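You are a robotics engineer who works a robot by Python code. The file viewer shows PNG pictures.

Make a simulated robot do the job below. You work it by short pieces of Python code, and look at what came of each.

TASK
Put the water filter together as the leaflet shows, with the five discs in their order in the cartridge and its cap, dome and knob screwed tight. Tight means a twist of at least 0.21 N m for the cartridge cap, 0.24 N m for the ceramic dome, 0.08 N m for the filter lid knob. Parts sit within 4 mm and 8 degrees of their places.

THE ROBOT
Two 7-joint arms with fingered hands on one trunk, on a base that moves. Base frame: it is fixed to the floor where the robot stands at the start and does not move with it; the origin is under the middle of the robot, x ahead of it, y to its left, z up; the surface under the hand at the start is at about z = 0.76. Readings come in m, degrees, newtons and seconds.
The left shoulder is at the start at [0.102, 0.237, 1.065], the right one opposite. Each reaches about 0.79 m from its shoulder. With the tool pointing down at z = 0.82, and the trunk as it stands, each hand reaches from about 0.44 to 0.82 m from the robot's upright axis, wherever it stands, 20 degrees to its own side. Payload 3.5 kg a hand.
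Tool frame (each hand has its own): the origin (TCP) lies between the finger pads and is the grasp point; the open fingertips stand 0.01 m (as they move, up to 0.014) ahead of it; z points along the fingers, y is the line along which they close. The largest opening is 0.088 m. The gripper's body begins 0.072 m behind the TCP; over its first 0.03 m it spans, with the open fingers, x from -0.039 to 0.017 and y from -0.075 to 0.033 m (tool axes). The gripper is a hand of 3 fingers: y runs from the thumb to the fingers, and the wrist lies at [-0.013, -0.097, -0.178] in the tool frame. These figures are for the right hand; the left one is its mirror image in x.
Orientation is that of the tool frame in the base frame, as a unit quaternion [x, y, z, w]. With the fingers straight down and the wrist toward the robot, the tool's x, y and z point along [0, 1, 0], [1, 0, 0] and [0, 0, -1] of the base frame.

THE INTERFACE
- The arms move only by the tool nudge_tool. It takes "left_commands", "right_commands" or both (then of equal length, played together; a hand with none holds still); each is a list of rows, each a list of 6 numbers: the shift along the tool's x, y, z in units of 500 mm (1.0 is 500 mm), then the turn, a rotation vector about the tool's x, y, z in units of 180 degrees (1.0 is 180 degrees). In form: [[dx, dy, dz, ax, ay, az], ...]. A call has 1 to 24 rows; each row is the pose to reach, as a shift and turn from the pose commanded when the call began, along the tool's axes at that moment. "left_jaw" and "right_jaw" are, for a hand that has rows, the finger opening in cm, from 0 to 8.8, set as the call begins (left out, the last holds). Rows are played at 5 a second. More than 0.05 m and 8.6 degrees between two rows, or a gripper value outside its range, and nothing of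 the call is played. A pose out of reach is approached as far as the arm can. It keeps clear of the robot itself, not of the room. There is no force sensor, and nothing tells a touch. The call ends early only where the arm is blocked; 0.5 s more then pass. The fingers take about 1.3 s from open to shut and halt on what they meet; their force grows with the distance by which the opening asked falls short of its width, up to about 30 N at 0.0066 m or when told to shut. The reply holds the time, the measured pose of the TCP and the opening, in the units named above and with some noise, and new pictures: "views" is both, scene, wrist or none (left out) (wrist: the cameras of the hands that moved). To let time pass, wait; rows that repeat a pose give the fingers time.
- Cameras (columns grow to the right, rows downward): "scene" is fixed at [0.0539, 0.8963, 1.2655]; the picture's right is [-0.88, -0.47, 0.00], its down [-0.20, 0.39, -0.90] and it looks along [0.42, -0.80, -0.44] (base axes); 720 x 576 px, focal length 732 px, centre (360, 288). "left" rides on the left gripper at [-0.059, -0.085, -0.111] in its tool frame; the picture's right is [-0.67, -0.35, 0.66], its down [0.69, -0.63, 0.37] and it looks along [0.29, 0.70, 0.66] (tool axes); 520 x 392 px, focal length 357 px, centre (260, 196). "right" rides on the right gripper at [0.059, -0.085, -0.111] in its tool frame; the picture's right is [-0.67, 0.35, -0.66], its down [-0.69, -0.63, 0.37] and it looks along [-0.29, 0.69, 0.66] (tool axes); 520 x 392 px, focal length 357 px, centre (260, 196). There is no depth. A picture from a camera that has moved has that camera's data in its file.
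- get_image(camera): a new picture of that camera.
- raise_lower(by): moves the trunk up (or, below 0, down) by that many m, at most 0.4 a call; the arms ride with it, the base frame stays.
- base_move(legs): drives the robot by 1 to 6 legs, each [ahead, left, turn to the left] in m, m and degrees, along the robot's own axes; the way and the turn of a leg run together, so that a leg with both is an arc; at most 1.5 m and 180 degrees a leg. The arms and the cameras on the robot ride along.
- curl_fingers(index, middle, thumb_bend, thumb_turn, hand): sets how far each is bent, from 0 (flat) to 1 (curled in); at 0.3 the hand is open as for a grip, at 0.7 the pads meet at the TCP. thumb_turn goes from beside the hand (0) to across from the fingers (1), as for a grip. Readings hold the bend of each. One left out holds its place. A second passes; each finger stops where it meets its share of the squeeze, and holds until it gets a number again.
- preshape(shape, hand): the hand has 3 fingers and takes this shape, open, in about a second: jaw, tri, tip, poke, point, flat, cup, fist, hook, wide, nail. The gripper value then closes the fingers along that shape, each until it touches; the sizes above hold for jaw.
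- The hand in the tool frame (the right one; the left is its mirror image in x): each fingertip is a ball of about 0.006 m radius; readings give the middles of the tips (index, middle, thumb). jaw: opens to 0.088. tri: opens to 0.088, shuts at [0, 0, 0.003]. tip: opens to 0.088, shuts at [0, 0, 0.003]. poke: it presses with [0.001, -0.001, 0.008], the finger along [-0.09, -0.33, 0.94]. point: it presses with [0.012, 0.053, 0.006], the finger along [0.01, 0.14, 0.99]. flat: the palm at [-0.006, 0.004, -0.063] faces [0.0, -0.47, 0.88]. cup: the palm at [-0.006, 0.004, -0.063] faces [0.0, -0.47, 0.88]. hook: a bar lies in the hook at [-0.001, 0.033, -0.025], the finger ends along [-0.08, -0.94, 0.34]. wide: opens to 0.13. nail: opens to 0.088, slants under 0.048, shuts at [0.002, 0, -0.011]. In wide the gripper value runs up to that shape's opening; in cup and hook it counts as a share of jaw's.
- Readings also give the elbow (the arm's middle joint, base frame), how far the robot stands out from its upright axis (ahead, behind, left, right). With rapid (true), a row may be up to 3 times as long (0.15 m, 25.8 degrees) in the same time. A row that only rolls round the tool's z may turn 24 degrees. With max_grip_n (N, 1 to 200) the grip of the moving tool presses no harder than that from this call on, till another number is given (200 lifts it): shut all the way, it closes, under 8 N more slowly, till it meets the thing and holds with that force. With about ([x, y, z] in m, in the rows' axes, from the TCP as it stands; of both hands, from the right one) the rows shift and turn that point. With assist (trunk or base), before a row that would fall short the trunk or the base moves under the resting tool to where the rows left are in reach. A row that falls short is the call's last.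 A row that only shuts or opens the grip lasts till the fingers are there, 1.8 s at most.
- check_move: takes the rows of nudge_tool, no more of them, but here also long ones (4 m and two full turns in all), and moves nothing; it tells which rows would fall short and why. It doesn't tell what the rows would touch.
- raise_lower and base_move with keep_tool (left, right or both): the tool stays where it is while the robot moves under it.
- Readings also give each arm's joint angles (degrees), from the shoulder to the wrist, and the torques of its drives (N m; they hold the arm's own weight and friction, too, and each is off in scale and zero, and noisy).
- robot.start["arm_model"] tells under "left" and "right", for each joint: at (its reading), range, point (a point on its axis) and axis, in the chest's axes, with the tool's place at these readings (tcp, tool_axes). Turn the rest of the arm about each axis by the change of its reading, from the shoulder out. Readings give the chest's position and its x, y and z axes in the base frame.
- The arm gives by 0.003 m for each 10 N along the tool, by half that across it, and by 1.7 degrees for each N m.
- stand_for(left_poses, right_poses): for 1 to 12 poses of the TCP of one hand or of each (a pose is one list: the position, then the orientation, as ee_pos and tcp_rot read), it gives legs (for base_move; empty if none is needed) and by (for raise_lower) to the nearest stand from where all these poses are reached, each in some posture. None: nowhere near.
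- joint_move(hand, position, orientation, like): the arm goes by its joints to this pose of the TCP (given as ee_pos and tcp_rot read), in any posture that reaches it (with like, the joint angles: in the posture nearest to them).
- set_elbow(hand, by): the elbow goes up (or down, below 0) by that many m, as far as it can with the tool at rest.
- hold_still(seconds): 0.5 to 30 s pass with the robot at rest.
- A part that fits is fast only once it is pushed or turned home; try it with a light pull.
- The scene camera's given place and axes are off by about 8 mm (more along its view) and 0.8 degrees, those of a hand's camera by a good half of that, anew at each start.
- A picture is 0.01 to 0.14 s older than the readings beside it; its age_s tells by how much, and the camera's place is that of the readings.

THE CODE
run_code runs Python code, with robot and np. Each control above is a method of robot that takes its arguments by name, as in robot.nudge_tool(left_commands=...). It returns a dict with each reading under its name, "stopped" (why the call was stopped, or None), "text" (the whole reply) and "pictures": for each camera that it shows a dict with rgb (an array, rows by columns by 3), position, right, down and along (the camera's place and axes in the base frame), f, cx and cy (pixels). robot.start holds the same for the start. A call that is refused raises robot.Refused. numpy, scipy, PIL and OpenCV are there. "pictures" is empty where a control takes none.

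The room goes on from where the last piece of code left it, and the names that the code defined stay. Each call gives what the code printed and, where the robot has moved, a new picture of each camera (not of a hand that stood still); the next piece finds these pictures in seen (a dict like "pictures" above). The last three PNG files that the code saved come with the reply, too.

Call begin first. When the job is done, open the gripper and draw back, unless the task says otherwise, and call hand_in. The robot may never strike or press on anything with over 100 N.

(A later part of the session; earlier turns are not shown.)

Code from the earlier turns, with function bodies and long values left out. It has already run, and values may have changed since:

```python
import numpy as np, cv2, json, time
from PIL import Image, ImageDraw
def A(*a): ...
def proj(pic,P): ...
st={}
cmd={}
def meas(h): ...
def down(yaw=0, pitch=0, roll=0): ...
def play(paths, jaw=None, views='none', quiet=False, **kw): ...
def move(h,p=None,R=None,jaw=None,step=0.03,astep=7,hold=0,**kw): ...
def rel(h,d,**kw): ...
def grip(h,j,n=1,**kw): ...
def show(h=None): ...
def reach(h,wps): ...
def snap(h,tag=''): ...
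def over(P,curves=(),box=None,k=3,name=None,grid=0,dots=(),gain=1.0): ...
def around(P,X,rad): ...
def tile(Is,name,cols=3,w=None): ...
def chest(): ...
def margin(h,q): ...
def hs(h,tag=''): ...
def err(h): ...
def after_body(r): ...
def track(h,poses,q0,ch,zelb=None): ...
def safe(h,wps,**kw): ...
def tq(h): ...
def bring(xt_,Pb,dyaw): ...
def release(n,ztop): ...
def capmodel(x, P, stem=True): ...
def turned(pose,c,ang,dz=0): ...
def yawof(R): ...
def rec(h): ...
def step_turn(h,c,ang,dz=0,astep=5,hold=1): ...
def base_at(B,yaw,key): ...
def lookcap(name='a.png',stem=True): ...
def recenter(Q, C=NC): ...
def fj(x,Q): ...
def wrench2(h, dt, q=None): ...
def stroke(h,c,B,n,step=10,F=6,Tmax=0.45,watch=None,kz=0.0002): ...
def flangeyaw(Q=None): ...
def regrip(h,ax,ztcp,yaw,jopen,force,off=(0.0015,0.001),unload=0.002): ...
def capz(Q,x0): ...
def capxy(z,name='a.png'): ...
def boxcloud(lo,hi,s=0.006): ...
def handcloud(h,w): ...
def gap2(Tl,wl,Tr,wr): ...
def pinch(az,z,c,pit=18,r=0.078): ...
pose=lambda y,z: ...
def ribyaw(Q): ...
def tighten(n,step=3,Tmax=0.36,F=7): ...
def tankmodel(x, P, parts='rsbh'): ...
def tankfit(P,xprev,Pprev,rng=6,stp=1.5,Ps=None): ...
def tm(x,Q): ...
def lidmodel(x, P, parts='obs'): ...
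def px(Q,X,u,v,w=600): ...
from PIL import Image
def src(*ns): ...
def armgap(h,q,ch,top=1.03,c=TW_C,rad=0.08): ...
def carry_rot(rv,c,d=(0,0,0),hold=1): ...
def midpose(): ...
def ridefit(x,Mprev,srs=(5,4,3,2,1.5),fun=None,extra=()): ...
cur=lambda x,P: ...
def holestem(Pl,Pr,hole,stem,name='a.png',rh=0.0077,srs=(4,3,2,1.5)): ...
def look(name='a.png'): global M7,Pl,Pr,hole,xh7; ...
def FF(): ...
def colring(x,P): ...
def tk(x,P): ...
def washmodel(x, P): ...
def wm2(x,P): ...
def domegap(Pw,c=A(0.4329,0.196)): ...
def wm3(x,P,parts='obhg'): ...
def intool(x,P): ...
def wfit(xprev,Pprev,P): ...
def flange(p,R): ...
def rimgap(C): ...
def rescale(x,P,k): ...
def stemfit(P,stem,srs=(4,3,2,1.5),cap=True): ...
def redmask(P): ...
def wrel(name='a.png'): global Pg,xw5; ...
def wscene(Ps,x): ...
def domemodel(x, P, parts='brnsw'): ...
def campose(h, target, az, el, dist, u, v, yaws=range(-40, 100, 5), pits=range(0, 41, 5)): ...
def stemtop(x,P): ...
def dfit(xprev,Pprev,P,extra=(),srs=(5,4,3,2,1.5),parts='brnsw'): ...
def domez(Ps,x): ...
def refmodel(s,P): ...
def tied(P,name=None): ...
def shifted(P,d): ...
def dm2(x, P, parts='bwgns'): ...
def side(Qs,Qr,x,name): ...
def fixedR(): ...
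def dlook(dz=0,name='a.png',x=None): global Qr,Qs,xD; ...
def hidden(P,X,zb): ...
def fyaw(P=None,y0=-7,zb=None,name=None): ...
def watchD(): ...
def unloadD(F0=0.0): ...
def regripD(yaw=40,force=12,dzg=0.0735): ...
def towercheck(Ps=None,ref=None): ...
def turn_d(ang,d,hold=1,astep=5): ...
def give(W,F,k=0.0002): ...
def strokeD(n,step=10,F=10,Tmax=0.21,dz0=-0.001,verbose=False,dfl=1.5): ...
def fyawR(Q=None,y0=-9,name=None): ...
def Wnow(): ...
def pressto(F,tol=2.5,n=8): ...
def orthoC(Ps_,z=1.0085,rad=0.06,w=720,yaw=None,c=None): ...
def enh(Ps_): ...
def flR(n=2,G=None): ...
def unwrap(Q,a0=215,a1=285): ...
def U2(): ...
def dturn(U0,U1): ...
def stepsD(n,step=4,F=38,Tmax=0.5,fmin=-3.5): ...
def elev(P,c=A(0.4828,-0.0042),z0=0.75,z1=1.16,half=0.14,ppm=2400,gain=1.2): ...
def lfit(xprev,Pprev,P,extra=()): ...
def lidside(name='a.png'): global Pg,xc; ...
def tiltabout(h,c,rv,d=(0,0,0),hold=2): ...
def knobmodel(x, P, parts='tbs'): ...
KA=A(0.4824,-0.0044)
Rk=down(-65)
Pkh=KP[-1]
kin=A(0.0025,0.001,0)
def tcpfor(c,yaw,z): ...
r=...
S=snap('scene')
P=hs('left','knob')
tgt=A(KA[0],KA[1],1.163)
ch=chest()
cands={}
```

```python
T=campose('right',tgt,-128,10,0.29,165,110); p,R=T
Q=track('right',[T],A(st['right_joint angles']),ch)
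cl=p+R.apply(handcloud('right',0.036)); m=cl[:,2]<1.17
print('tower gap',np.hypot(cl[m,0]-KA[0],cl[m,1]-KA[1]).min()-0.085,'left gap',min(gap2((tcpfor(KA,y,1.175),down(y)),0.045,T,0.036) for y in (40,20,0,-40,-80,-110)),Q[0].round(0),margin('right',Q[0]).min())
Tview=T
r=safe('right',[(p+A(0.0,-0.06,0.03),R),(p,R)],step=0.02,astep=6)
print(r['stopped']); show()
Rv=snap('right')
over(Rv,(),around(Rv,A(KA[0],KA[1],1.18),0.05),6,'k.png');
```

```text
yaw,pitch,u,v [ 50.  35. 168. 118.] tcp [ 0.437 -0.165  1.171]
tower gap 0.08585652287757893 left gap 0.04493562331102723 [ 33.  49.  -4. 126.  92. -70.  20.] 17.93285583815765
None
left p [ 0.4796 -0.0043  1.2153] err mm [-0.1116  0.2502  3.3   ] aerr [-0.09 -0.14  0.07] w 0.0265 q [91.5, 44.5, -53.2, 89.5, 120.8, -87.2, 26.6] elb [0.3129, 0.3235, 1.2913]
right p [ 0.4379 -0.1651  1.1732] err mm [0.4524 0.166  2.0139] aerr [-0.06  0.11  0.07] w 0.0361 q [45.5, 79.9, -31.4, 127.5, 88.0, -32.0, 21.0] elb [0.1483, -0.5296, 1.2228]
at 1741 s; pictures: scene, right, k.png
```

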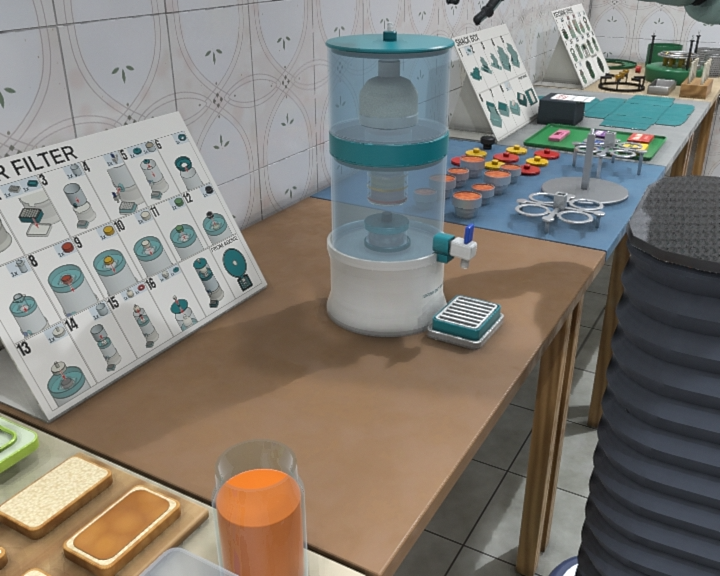

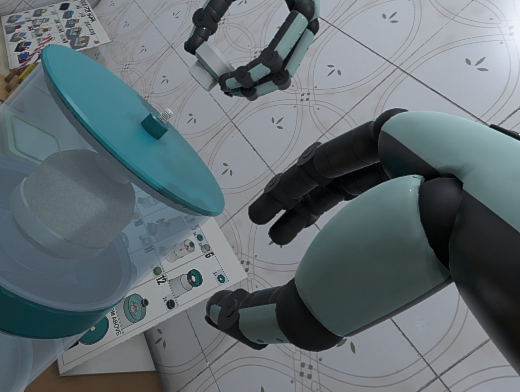

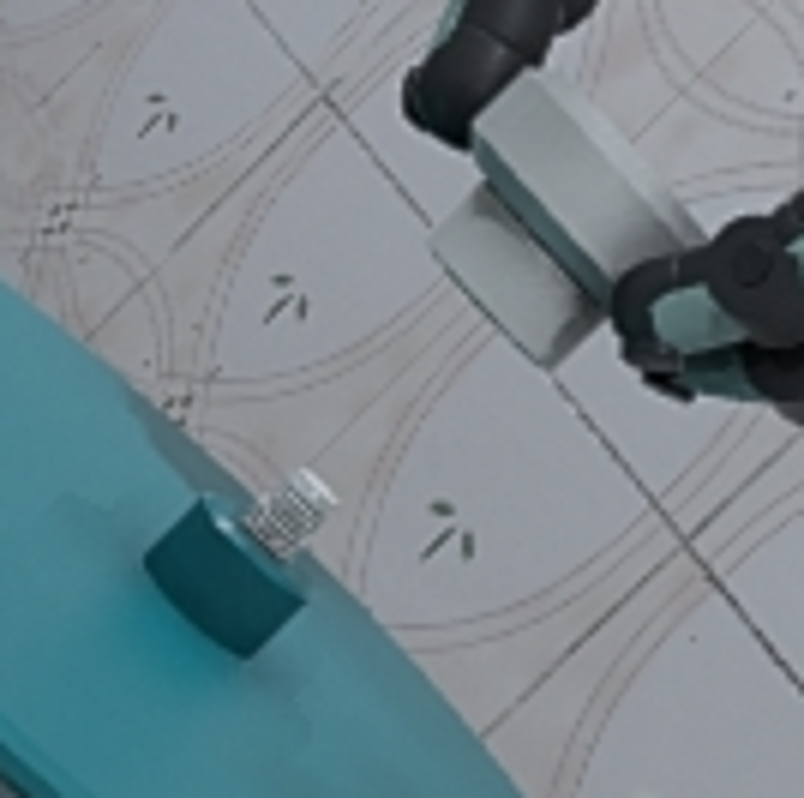

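```python
import cv2
def side(P,c,z0=1.135,z1=1.215,half=0.035,ppm=8000,gain=1.2,marks=True):
    c=A(c[0],c[1]); d=c-P['position'][:2]; d/=np.linalg.norm(d); rt=A(d[1],-d[0])
    W=int(2*half*ppm); H=int((z1-z0)*ppm)
    uu,vv=np.meshgrid((np.arange(W)+.5)/ppm-half,z1-(np.arange(H)+.5)/ppm)
    X=np.c_[c[0]+uu.ravel()*rt[0],c[1]+uu.ravel()*rt[1],vv.ravel()]
    q=proj(P,X).reshape(H,W,2).astype(np.float32)
    im=cv2.remap(P['rgb'],q[...,0],q[...,1],cv2.INTER_CUBIC)
    I=Image.fromarray(np.clip(im*gain,0,255).astype(np.uint8)); D=ImageDraw.Draw(I)
    if marks:
        for z in np.arange(np.ceil(z0*200)/200,z1,0.005):
            y=(z1-z)*ppm; D.line([0,y,12,y],fill=(255,255,0)); D.text((14,y-5),'%.3f'%z,fill=(255,255,0))
        for u in (-0.011,0,0.011):
            x=(u+half)*ppm
            for y in range(0,H,16): D.point([x,y],fill=(255,0,0)); D.point([x,y+1],fill=(255,0,0))
    side.rt=rt; side.im=im
    return I
def look(name='k.png',**kw):
    global S,Rv,Lv
    S=snap('scene'); Rv=snap('right'); Lv=hs('left')
    tile([side(S,KA,**kw),side(Rv,KA,**kw),over(Lv,(),(220,190,380,350),4)],name,3)
AXD=A(KA[0],KA[1]); h='left'
P_=[(tcpfor(KA,y,1.212-(y+65)/105*0.014),down(y)) for y in np.arange(-60,41,5)]
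ok,t=reach('left',[P_[6],P_[13],P_[-1]]); print(ok,t[:100])
r=play({'left':P_+[P_[-1]]},quiet=True); print(r['stopped']); show()
look()
```

```text
True every row is in reach
left fingertips at the last pose, as now bent (base frame): [[0.5, 0.002, 1.19
None
left p [ 0.4825 -0.0057  1.2013] err mm [-0.7409  1.2579  3.3   ] aerr [-0.15 -0.06 -0.16] w 0.0264 q [125.9, 30.6, -97.2, 84.5, 129.6, -112.5, 151.0] elb [0.28, 0.2046, 1.4252]
right p [ 0.4377 -0.1654  1.1734] err mm [ 0.2524 -0.134   2.2139] aerr [-0.06  0.11  0.07] w 0.0361 q [45.6, 79.8, -31.5, 127.5, 88.0, -32.1, 21.0] elb [0.1483, -0.5296, 1.2228]
at 1746 s; pictures: scene, left, k.png
```

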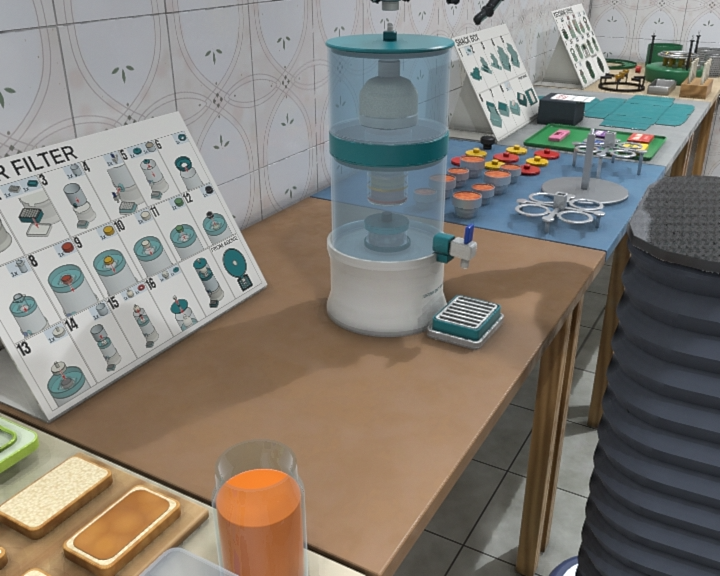

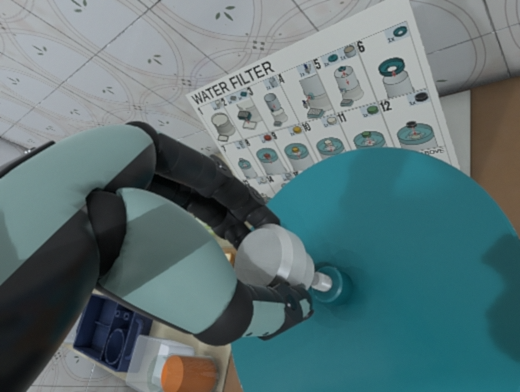

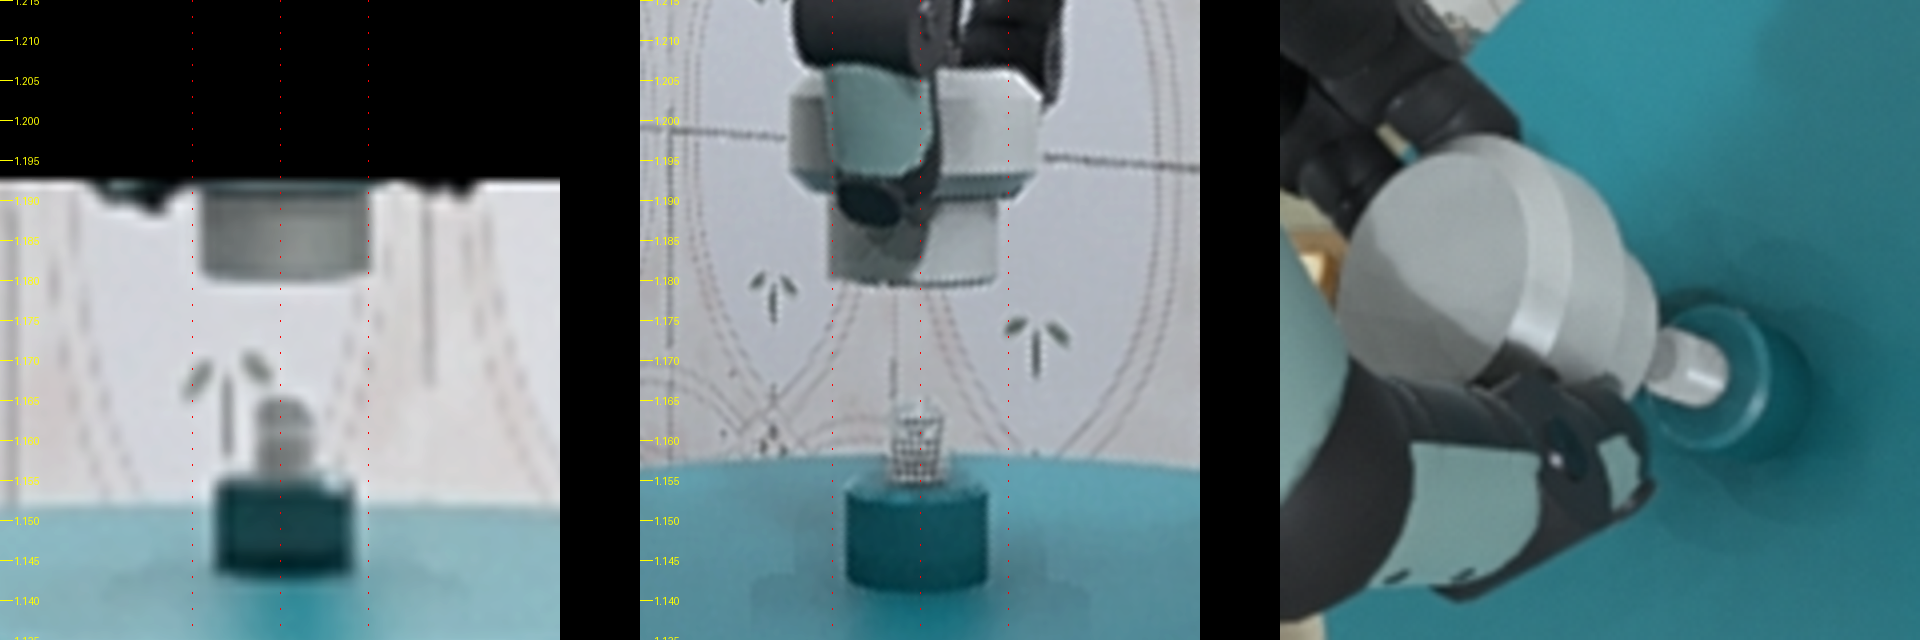

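```python
rel('left',(0,0,-0.006),hold=1,quiet=True)
r=step_turn('left',AXD,4,hold=0); r=step_turn('left',AXD,-4)
BK=[rec('left')]; IM=[]
def two(z0=1.14,z1=1.19,half=0.025,ppm=6000):
    S=snap('scene'); Rv=snap('right'); a=side(S,KA,z0,z1,half,ppm); b=side(Rv,KA,z0,z1,half,ppm)
    O=Image.new('RGB',(a.width,a.height*2)); O.paste(a,(0,0)); O.paste(b,(0,a.height)); ImageDraw.Draw(O).text((200,4),'yaw %.0f'%yawof(cmd['left'][1]),fill=(255,0,0)); two.P=(S,Rv); return O
IM.append(two())
for i in range(15):
    r=step_turn('left',AXD,-10)
    if r['stopped']: break
    BK.append(rec('left')); b=BK[-1]
    print('%6.1f'%b['yaw'],'z %.4f'%b['z'],'e',b['e'].round(1),'a',b['a'].round(2),b['q'].round(0),'w',b['w'])
    if i%3==2: IM.append(two())
tile(IM,'k.png',6)
```

```text
30.0 z 1.1942 e [0.1 0.6 2.2] a [-0.04  0.16 -0.16] [ 122.   34.  -92.   90.  122. -110.  144.] w 0.0265
  20.0 z 1.1937 e [-0.5 -0.   1.7] a [ 0.    0.   -0.21] [ 118.   37.  -88.   94.  115. -106.  134.] w 0.0265
  10.0 z 1.1939 e [0.5 0.7 1.9] a [-0.24 -0.1  -0.02] [ 115.   40.  -84.   97.  110. -102.  124.] w 0.0265
  -0.0 z 1.1942 e [-1.3  0.7  2.2] a [-0.16  0.    0.  ] [111.  43. -80.  99. 106. -98. 113.] w 0.0265
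 -10.0 z 1.1947 e [0.1 2.3 2.7] a [-0.26 -0.22 -0.55] [107.  45. -75. 101. 103. -93. 100.] w 0.0265
 -20.0 z 1.1937 e [-1.3  0.8  1.7] a [ 0.    0.   -0.36] [103.  46. -71. 101. 102. -89.  87.] w 0.0265
 -30.0 z 1.1947 e [0.1 1.4 2.7] a [-0.04 -0.16  0.  ] [100.  48. -68. 100. 103. -85.  74.] w 0.0265
 -40.0 z 1.1946 e [0.5 1.4 2.6] a [-0.46  0.17 -0.1 ] [ 96.  48. -64.  99. 106. -82.  59.] w 0.0265
 -50.0 z 1.1946 e [0.1 1.2 2.6] a [-0.22 -0.08 -0.12] [ 94.  48. -60.  97. 110. -81.  45.] w 0.0265
 -60.0 z 1.1945 e [-0.6  1.4  2.5] a [ 0.05  0.25 -0.2 ] [ 91.  46. -57.  93. 116. -82.  32.] w 0.0265
 -70.0 z 1.1928 e [-0.6  0.6  0.8] a [-0.15  0.21  0.04] [ 90.  44. -55.  89. 122. -85.  19.] w 0.0265
 -80.0 z 1.1950 e [-1.   0.4  3. ] a [-0.03  0.34  0.1 ] [ 89.  42. -52.  84. 129. -89.   8.] w 0.0265
 -90.0 z 1.1939 e [0.  1.1 1.9] a [-0.34 -0.   -0.23] [ 88.  40. -51.  79. 136. -95.  -2.] w 0.0265
-100.0 z 1.1930 e [-0.4 -0.6  1. ] a [-0.09  0.24  0.13] [  89.   37.  -50.   73.  143. -102.  -10.] w 0.0265
-110.0 z 1.1923 e [-0.4  1.4  0.3] a [-0.09  0.13 -0.39] [  90.   33.  -50.   66.  150. -111.  -18.] w 0.0265
at 1760 s; pictures: scene, left, k.png
```

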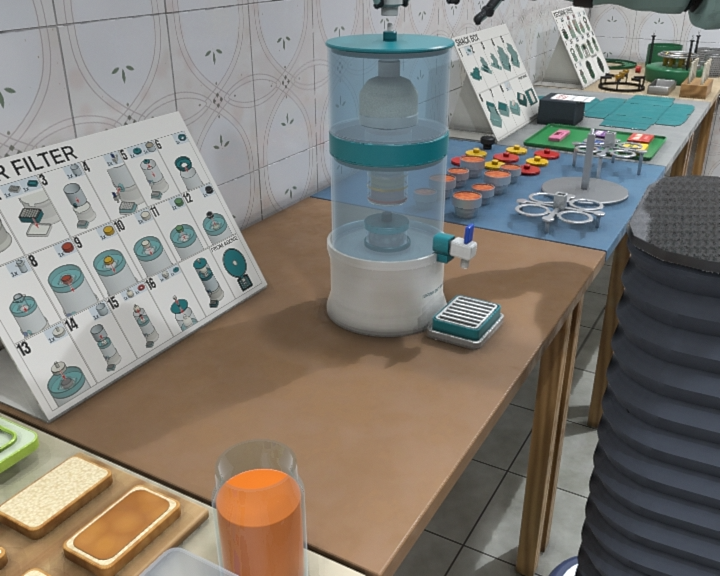

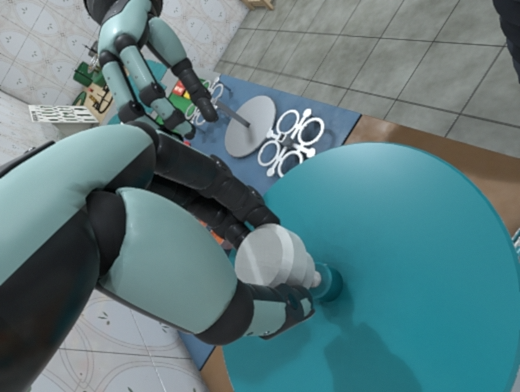

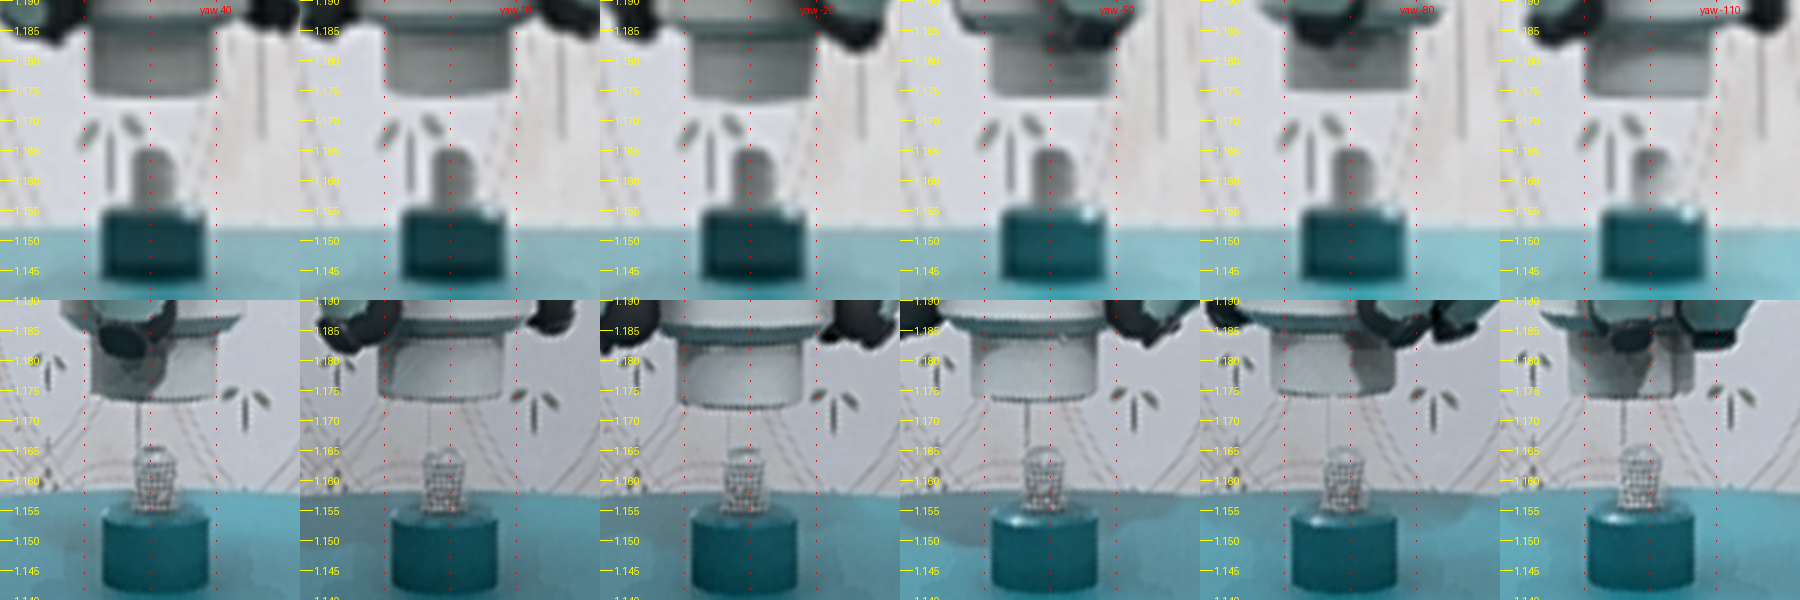

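```python
ya=np.radians([40,10,-20,-50,-80,-110]); ox=A(-.19,.18,-.36,-.63,-.35,-.3); oy=A(.4,1.37,.76,1.79,2.48,2.38)
M=np.vstack([np.c_[np.ones(6),np.zeros(6),-np.sin(ya),np.cos(ya)],np.c_[np.zeros(6),np.ones(6),np.cos(ya),np.sin(ya)]])
s_=np.linalg.lstsq(M,np.r_[ox,oy],rcond=None)[0]; print(s_,(M@s_-np.r_[ox,oy]).round(2))
AXD=A(KA[0],KA[1])-s_[:2]/1000; kin=kin+A(s_[2],s_[3],0)/1000; print(AXD,kin)
BD=BK; off0=np.zeros(7)
P_=[(tcpfor(AXD,y,1.192),down(y)) for y in np.arange(-102,45,8.0)]
r=play({'left':P_},quiet=True); print(r['stopped'],yawof(cmd['left'][1]))
r=move('left',tcpfor(AXD,40,1.186),down(40),hold=1,quiet=True)
show(); print(Wnow().round(2))
look(z1=1.2)
```

```text
[ 0.2943  1.6322 -0.6371 -0.6331] [ 0.41 -0.4  -0.16  0.03 -0.09  0.21  0.34 -0.48  0.49 -0.08 -0.33  0.07]
[ 0.4821 -0.006 ] [0.0019 0.0004 0.    ]
None 41.99999999999999
left p [ 0.483  -0.0066  1.1882] err mm [-0.0221  1.0951  2.2   ] aerr [-0.1   0.05 -0.16] w 0.0265 q [124.6, 30.2, -97.1, 85.2, 128.3, -112.0, 151.9] elb [0.29, 0.2037, 1.415]
right p [ 0.4369 -0.165   1.174 ] err mm [-0.5476  0.266   2.8139] aerr [-0.07  0.08  0.17] w 0.0361 q [45.6, 79.8, -31.5, 127.5, 88.0, -32.1, 21.0] elb [0.146, -0.5315, 1.2198]
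[-0.25 -0.12  0.24 -0.01 -0.01 -0.  ]
at 1765 s; pictures: scene, left, k.png
```

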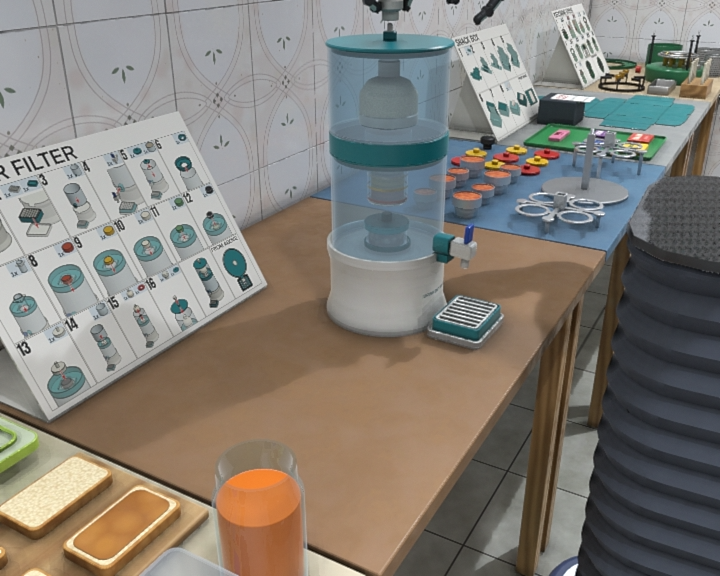

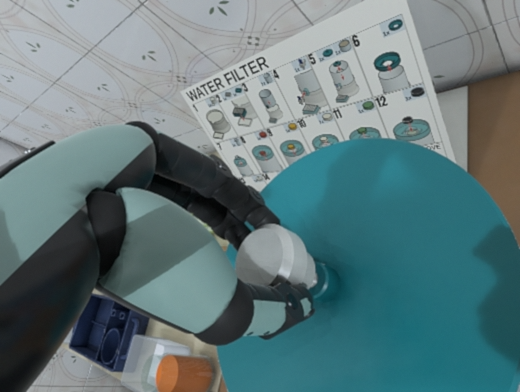

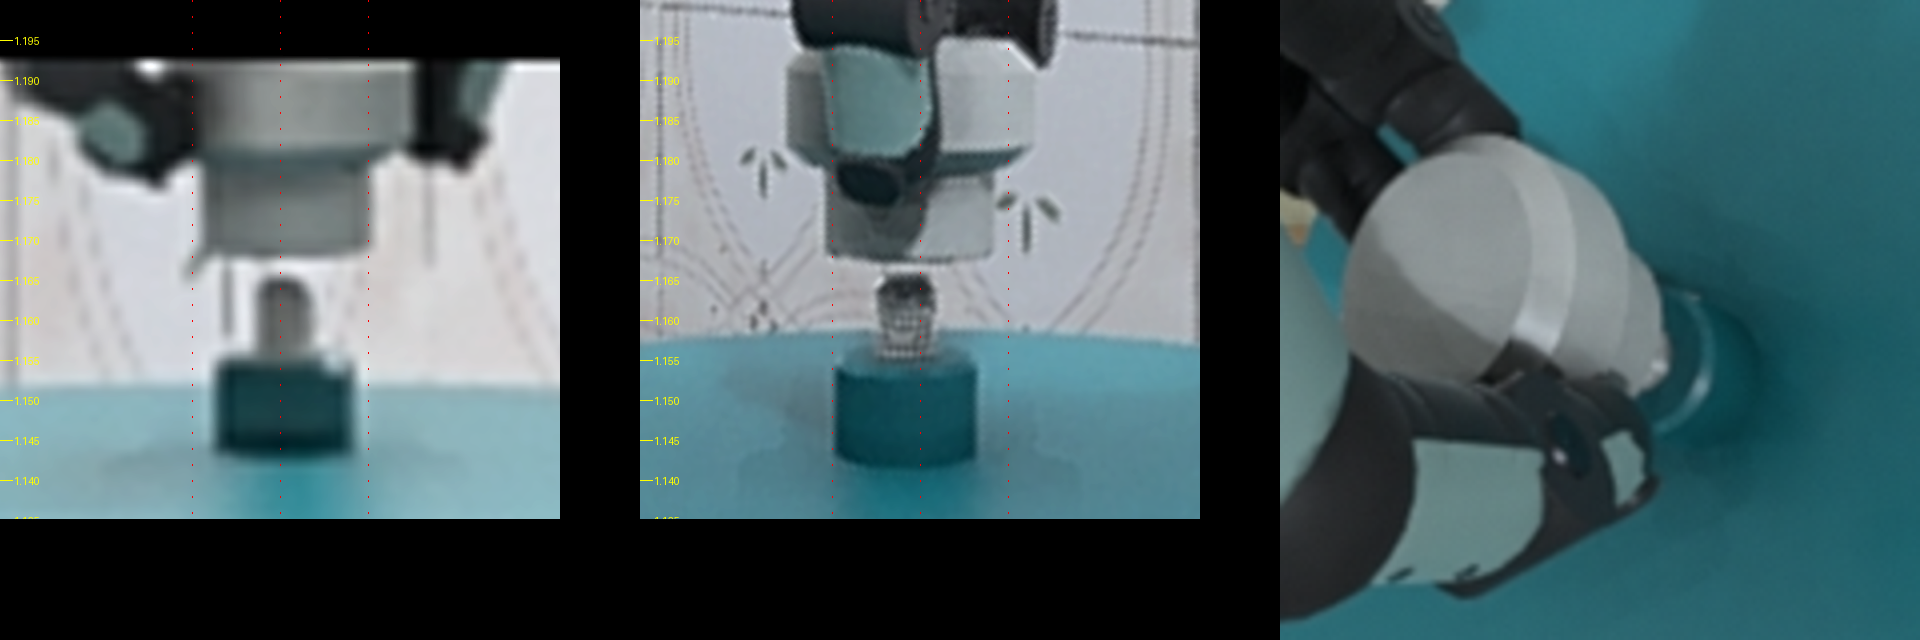

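```python
IM=[]; t0=tq('left')
for i in range(14):
    r=rel('left',(0,0,-0.001),hold=1,quiet=True)
    W=wrench2('left',tq('left')-t0); e_,a_=err('left')
    print('z %.4f m %.4f'%(cmd['left'][0][2],meas('left')[0][2]),'e',e_.round(1),'F',W[:3].round(1),'T',W[3:].round(2),st['left_grip_width'])
    if i%2==1: IM.append(two())
    if i==0: t0=tq('left')
    if W[2]>2.5 or r['stopped']: print('contact'); break
IM.append(two())
tile(IM[-6:],'k.png',6)
```

```text
z 1.1850 m 1.1863 e [-1.3  1.5  1.3] F [-0.2  0.1  0.3] T [0.02 0.03 0.04] 0.0265
z 1.1840 m 1.1868 e [-1.7  0.4  2.8] F [-0.1 -0.3 -0.2] T [ 0.04 -0.01  0.02] 0.0265
z 1.1830 m 1.1848 e [-0.6  1.   1.8] F [-0.  -0.2 -0.2] T [ 0.04 -0.   -0.03] 0.0265
z 1.1820 m 1.1849 e [-0.1  0.9  2.9] F [-0.1 -0.3  0.1] T [ 0.04 -0.01  0.02] 0.0265
z 1.1810 m 1.1836 e [-0.5  0.2  2.6] F [0.5 0.2 0.1] T [-0.02 -0.02 -0.04] 0.0265
z 1.1800 m 1.1820 e [-0.4 -0.5  2. ] F [ 0.2  0.2 -0.4] T [-0.01  0.01 -0.01] 0.0264
z 1.1790 m 1.1816 e [-0.6  0.8  2.6] F [ 0.  -0.1 -0.6] T [ 0.03 -0.01  0.01] 0.026
z 1.1780 m 1.1805 e [0.8 0.9 2.5] F [ 0.1  0.2 -0.8] T [-0.04  0.02 -0.06] 0.0258
z 1.1770 m 1.1802 e [0.8 0.5 3.2] F [ 0.6  0.7 -0.1] T [-0.02 -0.02 -0.02] 0.0257
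z 1.1760 m 1.1787 e [-0.2  0.2  2.7] F [-0.5 -0.6  2.9] T [ 0.04 -0.04  0.03] 0.0258
contact
at 1771 s; pictures: scene, left, k.png
```

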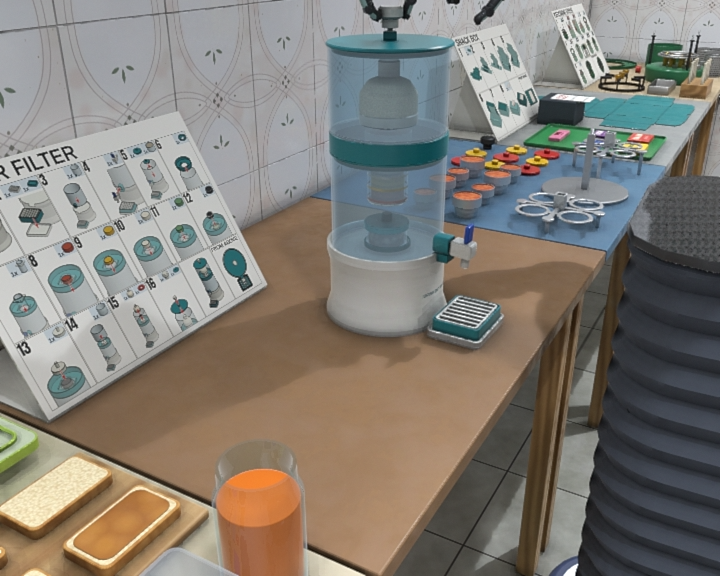

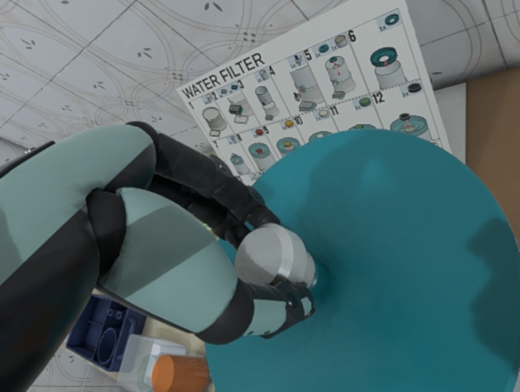

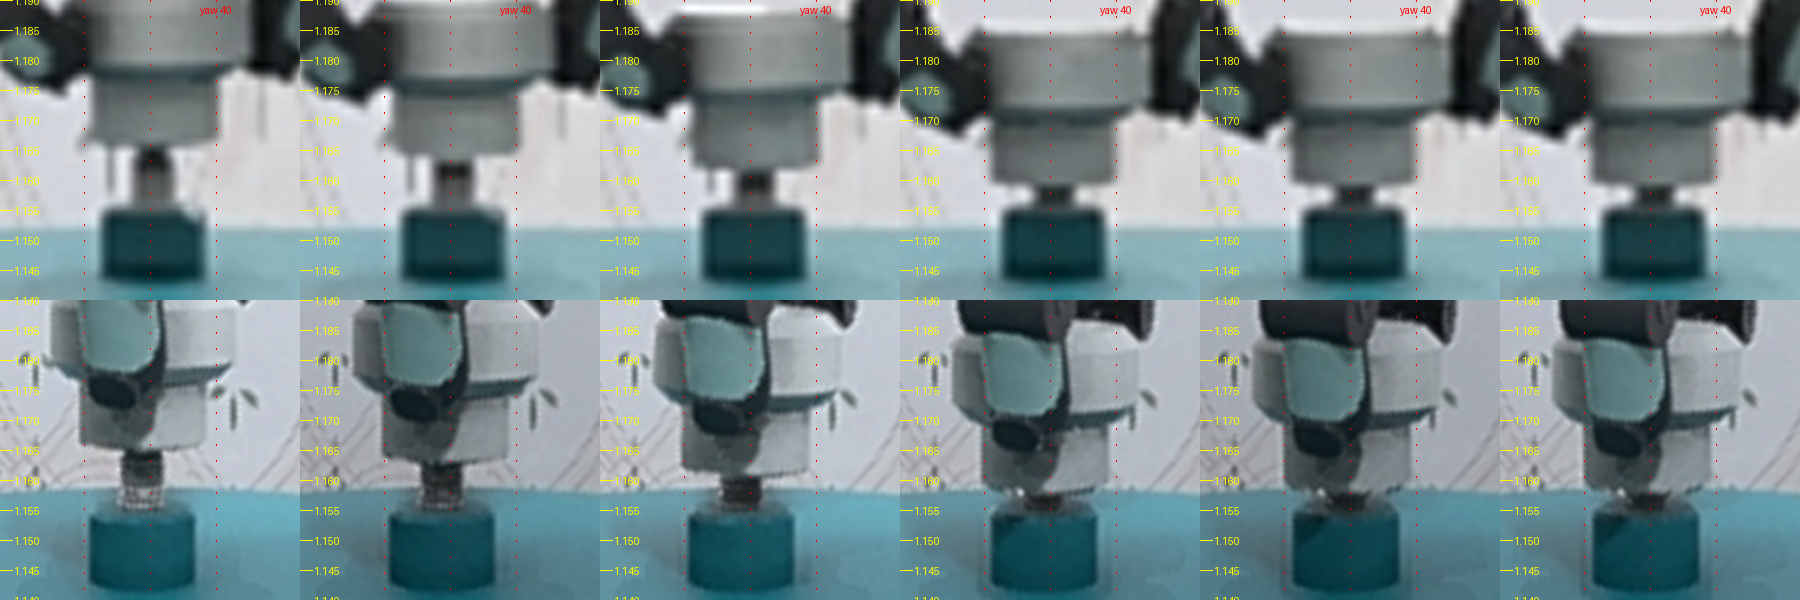

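```python
def strokeK(n,step=10,F=3.5,Tmax=0.12,every=3,kz=0.00022,verbose=True):
    IM=[]; LOG=[]; d=np.zeros(3); strokeK.stop=False
    for i in range(n):
        r=turn_d(-step,d)
        b=rec('left'); dt=b['tq']-base_at(BK,b['yaw'],'tq')-off0; W=wrench2('left',dt); b['W']=W; b['dt7']=dt[6]; LOG.append(b)
        if verbose: print('%6.1f'%b['yaw'],'zc %.4f'%cmd['left'][0][2],'z %.4f'%b['z'],'F',W[:3].round(1),'Tz %.3f'%W[5],'dt7 %.3f'%dt[6],'az %.2f'%b['a'][2],'w',b['w'])
        if every and i%every==every-1: IM.append(two())
        d=np.zeros(3); f=np.hypot(W[0],W[1])
        if f>1.0: d[:2]=W[:2]/f*min(0.0005,(f-0.5)*0.00015)
        d[2]=np.clip((W[2]-F)*kz,-0.001,0.001)
        if r['stopped'] or abs(W[5])>Tmax or f>6: print('STOP'); strokeK.stop=True; break
    strokeK.IM=IM; return LOG
grip('left',0,1,max_grip_n=7,quiet=True); print(st['left_grip_width'],Wnow().round(2))
I0=two()
LK1=strokeK(15)
tile([I0]+strokeK.IM,'k.png',6)
```

```text
0.0258 [-0.97 -0.88  3.39  0.03  0.03  0.04]
  30.0 zc 1.1760 z 1.1786 F [ 0.7 -0.3  1.4] Tz -0.043 dt7 0.022 az 0.10 w 0.0253
  20.0 zc 1.1755 z 1.1787 F [ 1.8 -0.6  3.9] Tz 0.003 dt7 -0.058 az -0.21 w 0.0253
  10.0 zc 1.1756 z 1.1786 F [-0.7 -0.9  3.8] Tz 0.046 dt7 -0.048 az -0.02 w 0.0253
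   0.0 zc 1.1757 z 1.1786 F [0.7 0.4 2.8] Tz -0.033 dt7 0.022 az -0.24 w 0.0252
 -10.0 zc 1.1755 z 1.1785 F [0.3 0.6 1. ] Tz -0.030 dt7 0.022 az -0.23 w 0.0252
 -20.0 zc 1.1750 z 1.1781 F [-1.9  1.1  5. ] Tz 0.031 dt7 -0.018 az -0.36 w 0.0251
 -30.0 zc 1.1753 z 1.1772 F [-0.3  1.4  3.8] Tz -0.053 dt7 0.032 az -0.41 w 0.0259
 -40.0 zc 1.1754 z 1.1772 F [1.2 0.6 1.2] Tz -0.052 dt7 0.051 az -0.05 w 0.0259
 -50.0 zc 1.1749 z 1.1773 F [-0.3  0.9  4.3] Tz 0.058 dt7 -0.039 az -0.38 w 0.0264
 -60.0 zc 1.1751 z 1.1773 F [-0.4  2.1  3.9] Tz 0.040 dt7 -0.020 az 0.02 w 0.0263
 -70.0 zc 1.1751 z 1.1772 F [0.7 0.8 2.9] Tz -0.004 dt7 -0.001 az -0.42 w 0.0263
 -80.0 zc 1.1750 z 1.1778 F [0.6 0.  2.1] Tz -0.047 dt7 0.008 az -0.24 w 0.0259
 -90.0 zc 1.1747 z 1.1774 F [1.  1.5 4.6] Tz 0.039 dt7 -0.023 az -0.23 w 0.0259
-100.0 zc 1.1749 z 1.1776 F [1.  1.6 2.1] Tz -0.032 dt7 0.025 az -0.10 w 0.0259
-110.0 zc 1.1746 z 1.1771 F [-0.1 -0.   2. ] Tz -0.011 dt7 0.004 az -0.39 w 0.0259
at 1784 s; pictures: scene, left, k.png
```

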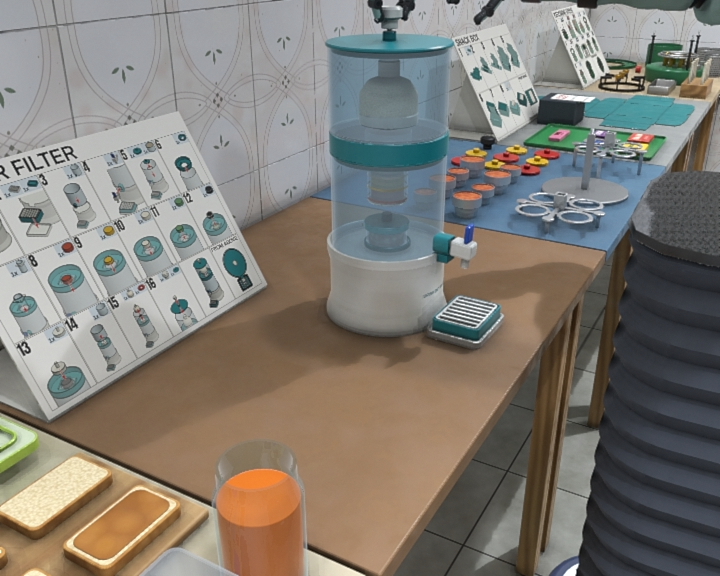

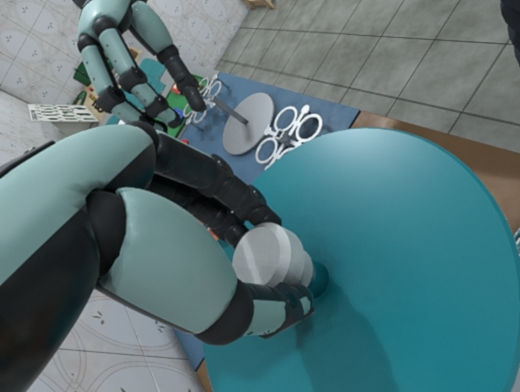

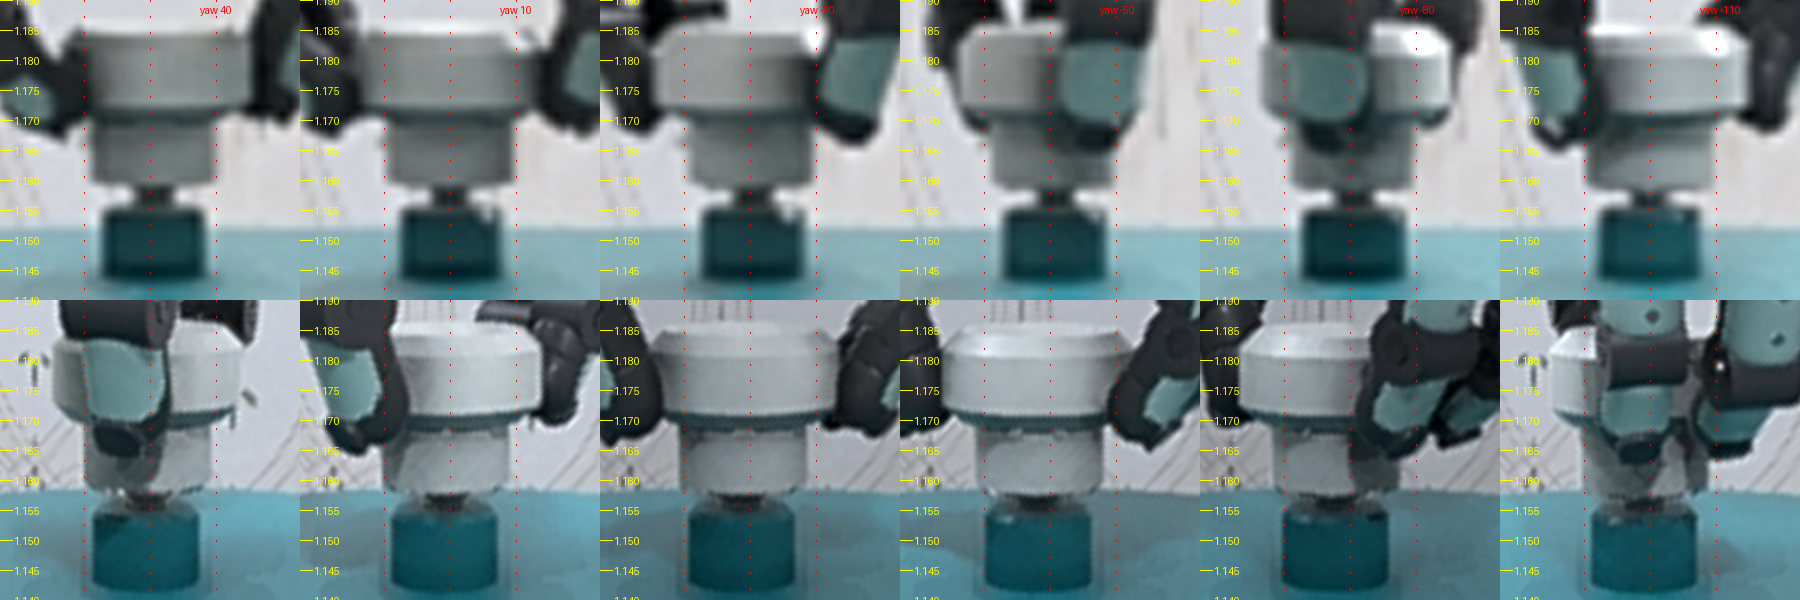

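```python
def backK(yaw=40,z=None):
    W=Wnow(); 
    if W[2]>1.0: rel('left',(0,0,min(0.004,W[2]*0.0003)),hold=1,quiet=True)
    grip('left',4.5,2,quiet=True)
    y0=yawof(cmd['left'][1]); z=cmd['left'][0][2] if z is None else z
    n=int(np.ceil(abs(yaw+3-y0)/8))
    P_=[(tcpfor(AXD,y,z),down(y)) for y in np.linspace(y0,yaw+3,n+1)[1:]]+[(tcpfor(AXD,yaw,z),down(yaw))]*2
    r=play({'left':P_},quiet=True); print('back',r['stopped'],meas('left')[0],Wnow().round(2))
def prof(P,u0,u1,z0=1.14,z1=1.195):
    I=side(P,KA,z0,z1,0.025,10000,marks=False); g=side.im.astype(float).mean(2)
    a=int((u0+0.025)*1e4); b=int((u1+0.025)*1e4); return z1-(np.arange(g.shape[0])+.5)/1e4, g[:,a:b].mean(1)
KS=[]
def kshot(tag):
    S=snap('scene'); Rv=snap('right'); KS.append((tag,S,Rv))
    Is=[]
    for t,S_,R_ in KS[-5:]:
        a=side(S_,KA,1.14,1.19,0.022,8000); b=side(R_,KA,1.14,1.19,0.022,8000)
        O=Image.new('RGB',(a.width,a.height*2)); O.paste(a,(0,0)); O.paste(b,(0,a.height)); ImageDraw.Draw(O).text((200,4),t,fill=(255,0,0)); Is.append(O)
    tile(Is,'k.png',5)
backK(40,1.1758)
kshot('after 150')
```

```text
back None [ 0.481  -0.0066  1.1763] [-0.15  0.15  0.28 -0.02 -0.    0.04]
at 1791 s; pictures: scene, left, k.png
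```

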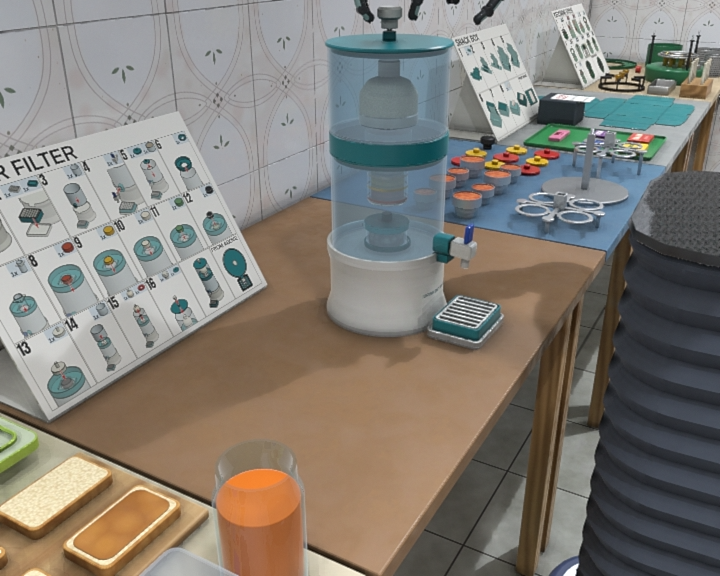

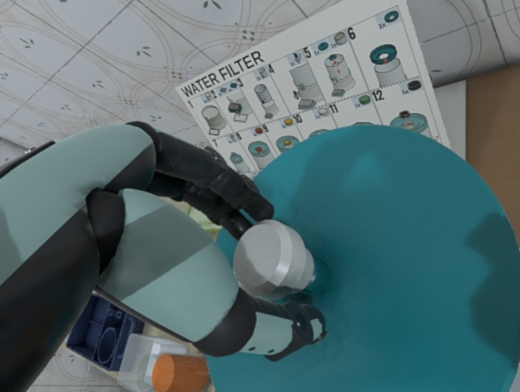

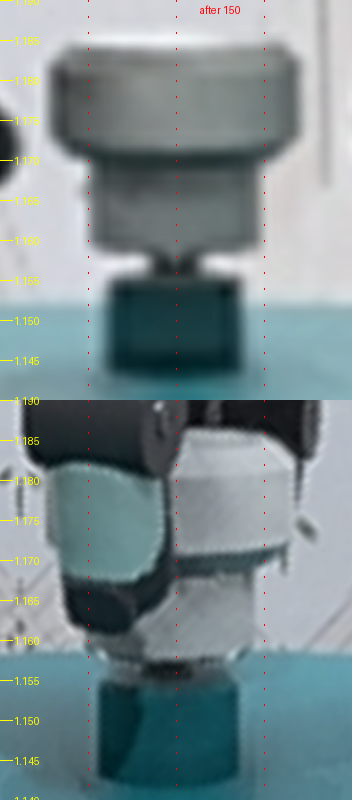

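```python
def setz(zm):
    for i in range(2):
        dz=zm-meas('left')[0][2]
        if abs(dz)<0.0007: break
        rel('left',(0,0,dz),hold=1,quiet=True)
setz(1.180)
print(meas('left')[0],Wnow().round(2))
grip('left',3.5,1,max_grip_n=7,quiet=True)
grip('left',0,3,max_grip_n=7,quiet=True); print(st['left_grip_width'],st['left_fingertips'],Wnow().round(2))
I0=two()
rel('left',(0,0,-0.001),hold=1,quiet=True); print(Wnow().round(2))
LK2=strokeK(15)
tile([I0]+strokeK.IM,'k.png',6)
```

```text
[ 0.4835 -0.0076  1.1801] [-0.24 -0.2   0.5   0.04  0.03  0.08]
0.026 [[-0.0052, 0.0193, 0.0033], [0.0091, 0.0203, 0.0032], [0.0009, -0.0191, 0.0026]] [ 0.   -0.29 -0.06  0.02  0.03  0.02]
[ 0.67 -0.57  0.97  0.04  0.02  0.  ]
  30.0 zc 1.1785 z 1.1799 F [ 1.9  0.2 -1.8] Tz -0.002 dt7 0.012 az -0.00 w 0.0277
  20.0 zc 1.1775 z 1.1804 F [ 0.8 -0.1  1.7] Tz -0.037 dt7 -0.018 az -0.21 w 0.0265
  10.0 zc 1.1771 z 1.1802 F [ 0.1 -0.6  1.7] Tz -0.026 dt7 0.012 az -0.02 w 0.0273
   0.0 zc 1.1767 z 1.1783 F [ 0.9 -0.8  2.4] Tz -0.050 dt7 0.002 az -0.16 w 0.027
 -10.0 zc 1.1765 z 1.1781 F [-0.4  0.7  2.6] Tz -0.075 dt7 0.062 az 0.02 w 0.027
 -20.0 zc 1.1763 z 1.1777 F [-1.6  0.1  5.2] Tz 0.041 dt7 -0.048 az -0.20 w 0.026
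 -30.0 zc 1.1767 z 1.1778 F [-0.1  0.1  3.4] Tz -0.060 dt7 0.012 az -0.16 w 0.026
 -40.0 zc 1.1766 z 1.1778 F [-0.4  0.   2. ] Tz -0.057 dt7 0.031 az -0.05 w 0.026
 -50.0 zc 1.1763 z 1.1779 F [-0.2  0.5  1.1] Tz 0.045 dt7 -0.019 az -0.23 w 0.0256
 -60.0 zc 1.1758 z 1.1786 F [-1.2  1.   3.3] Tz 0.035 dt7 -0.060 az -0.45 w 0.0268
 -70.0 zc 1.1757 z 1.1784 F [-0.7  1.5  5.8] Tz 0.044 dt7 -0.051 az -0.30 w 0.0252
 -80.0 zc 1.1762 z 1.1789 F [0.8 0.1 2.1] Tz -0.056 dt7 0.018 az -0.02 w 0.0257
 -90.0 zc 1.1759 z 1.1786 F [0.1 0.2 1. ] Tz -0.021 dt7 -0.003 az -0.46 w 0.0272
-100.0 zc 1.1754 z 1.1776 F [0.2 1.5 2.1] Tz -0.023 dt7 0.005 az -0.21 w 0.0279
-110.0 zc 1.1750 z 1.1777 F [-0.3  1.1  0.8] Tz 0.059 dt7 -0.046 az -0.15 w 0.0273
at 1809 s; pictures: scene, left, k.png
```

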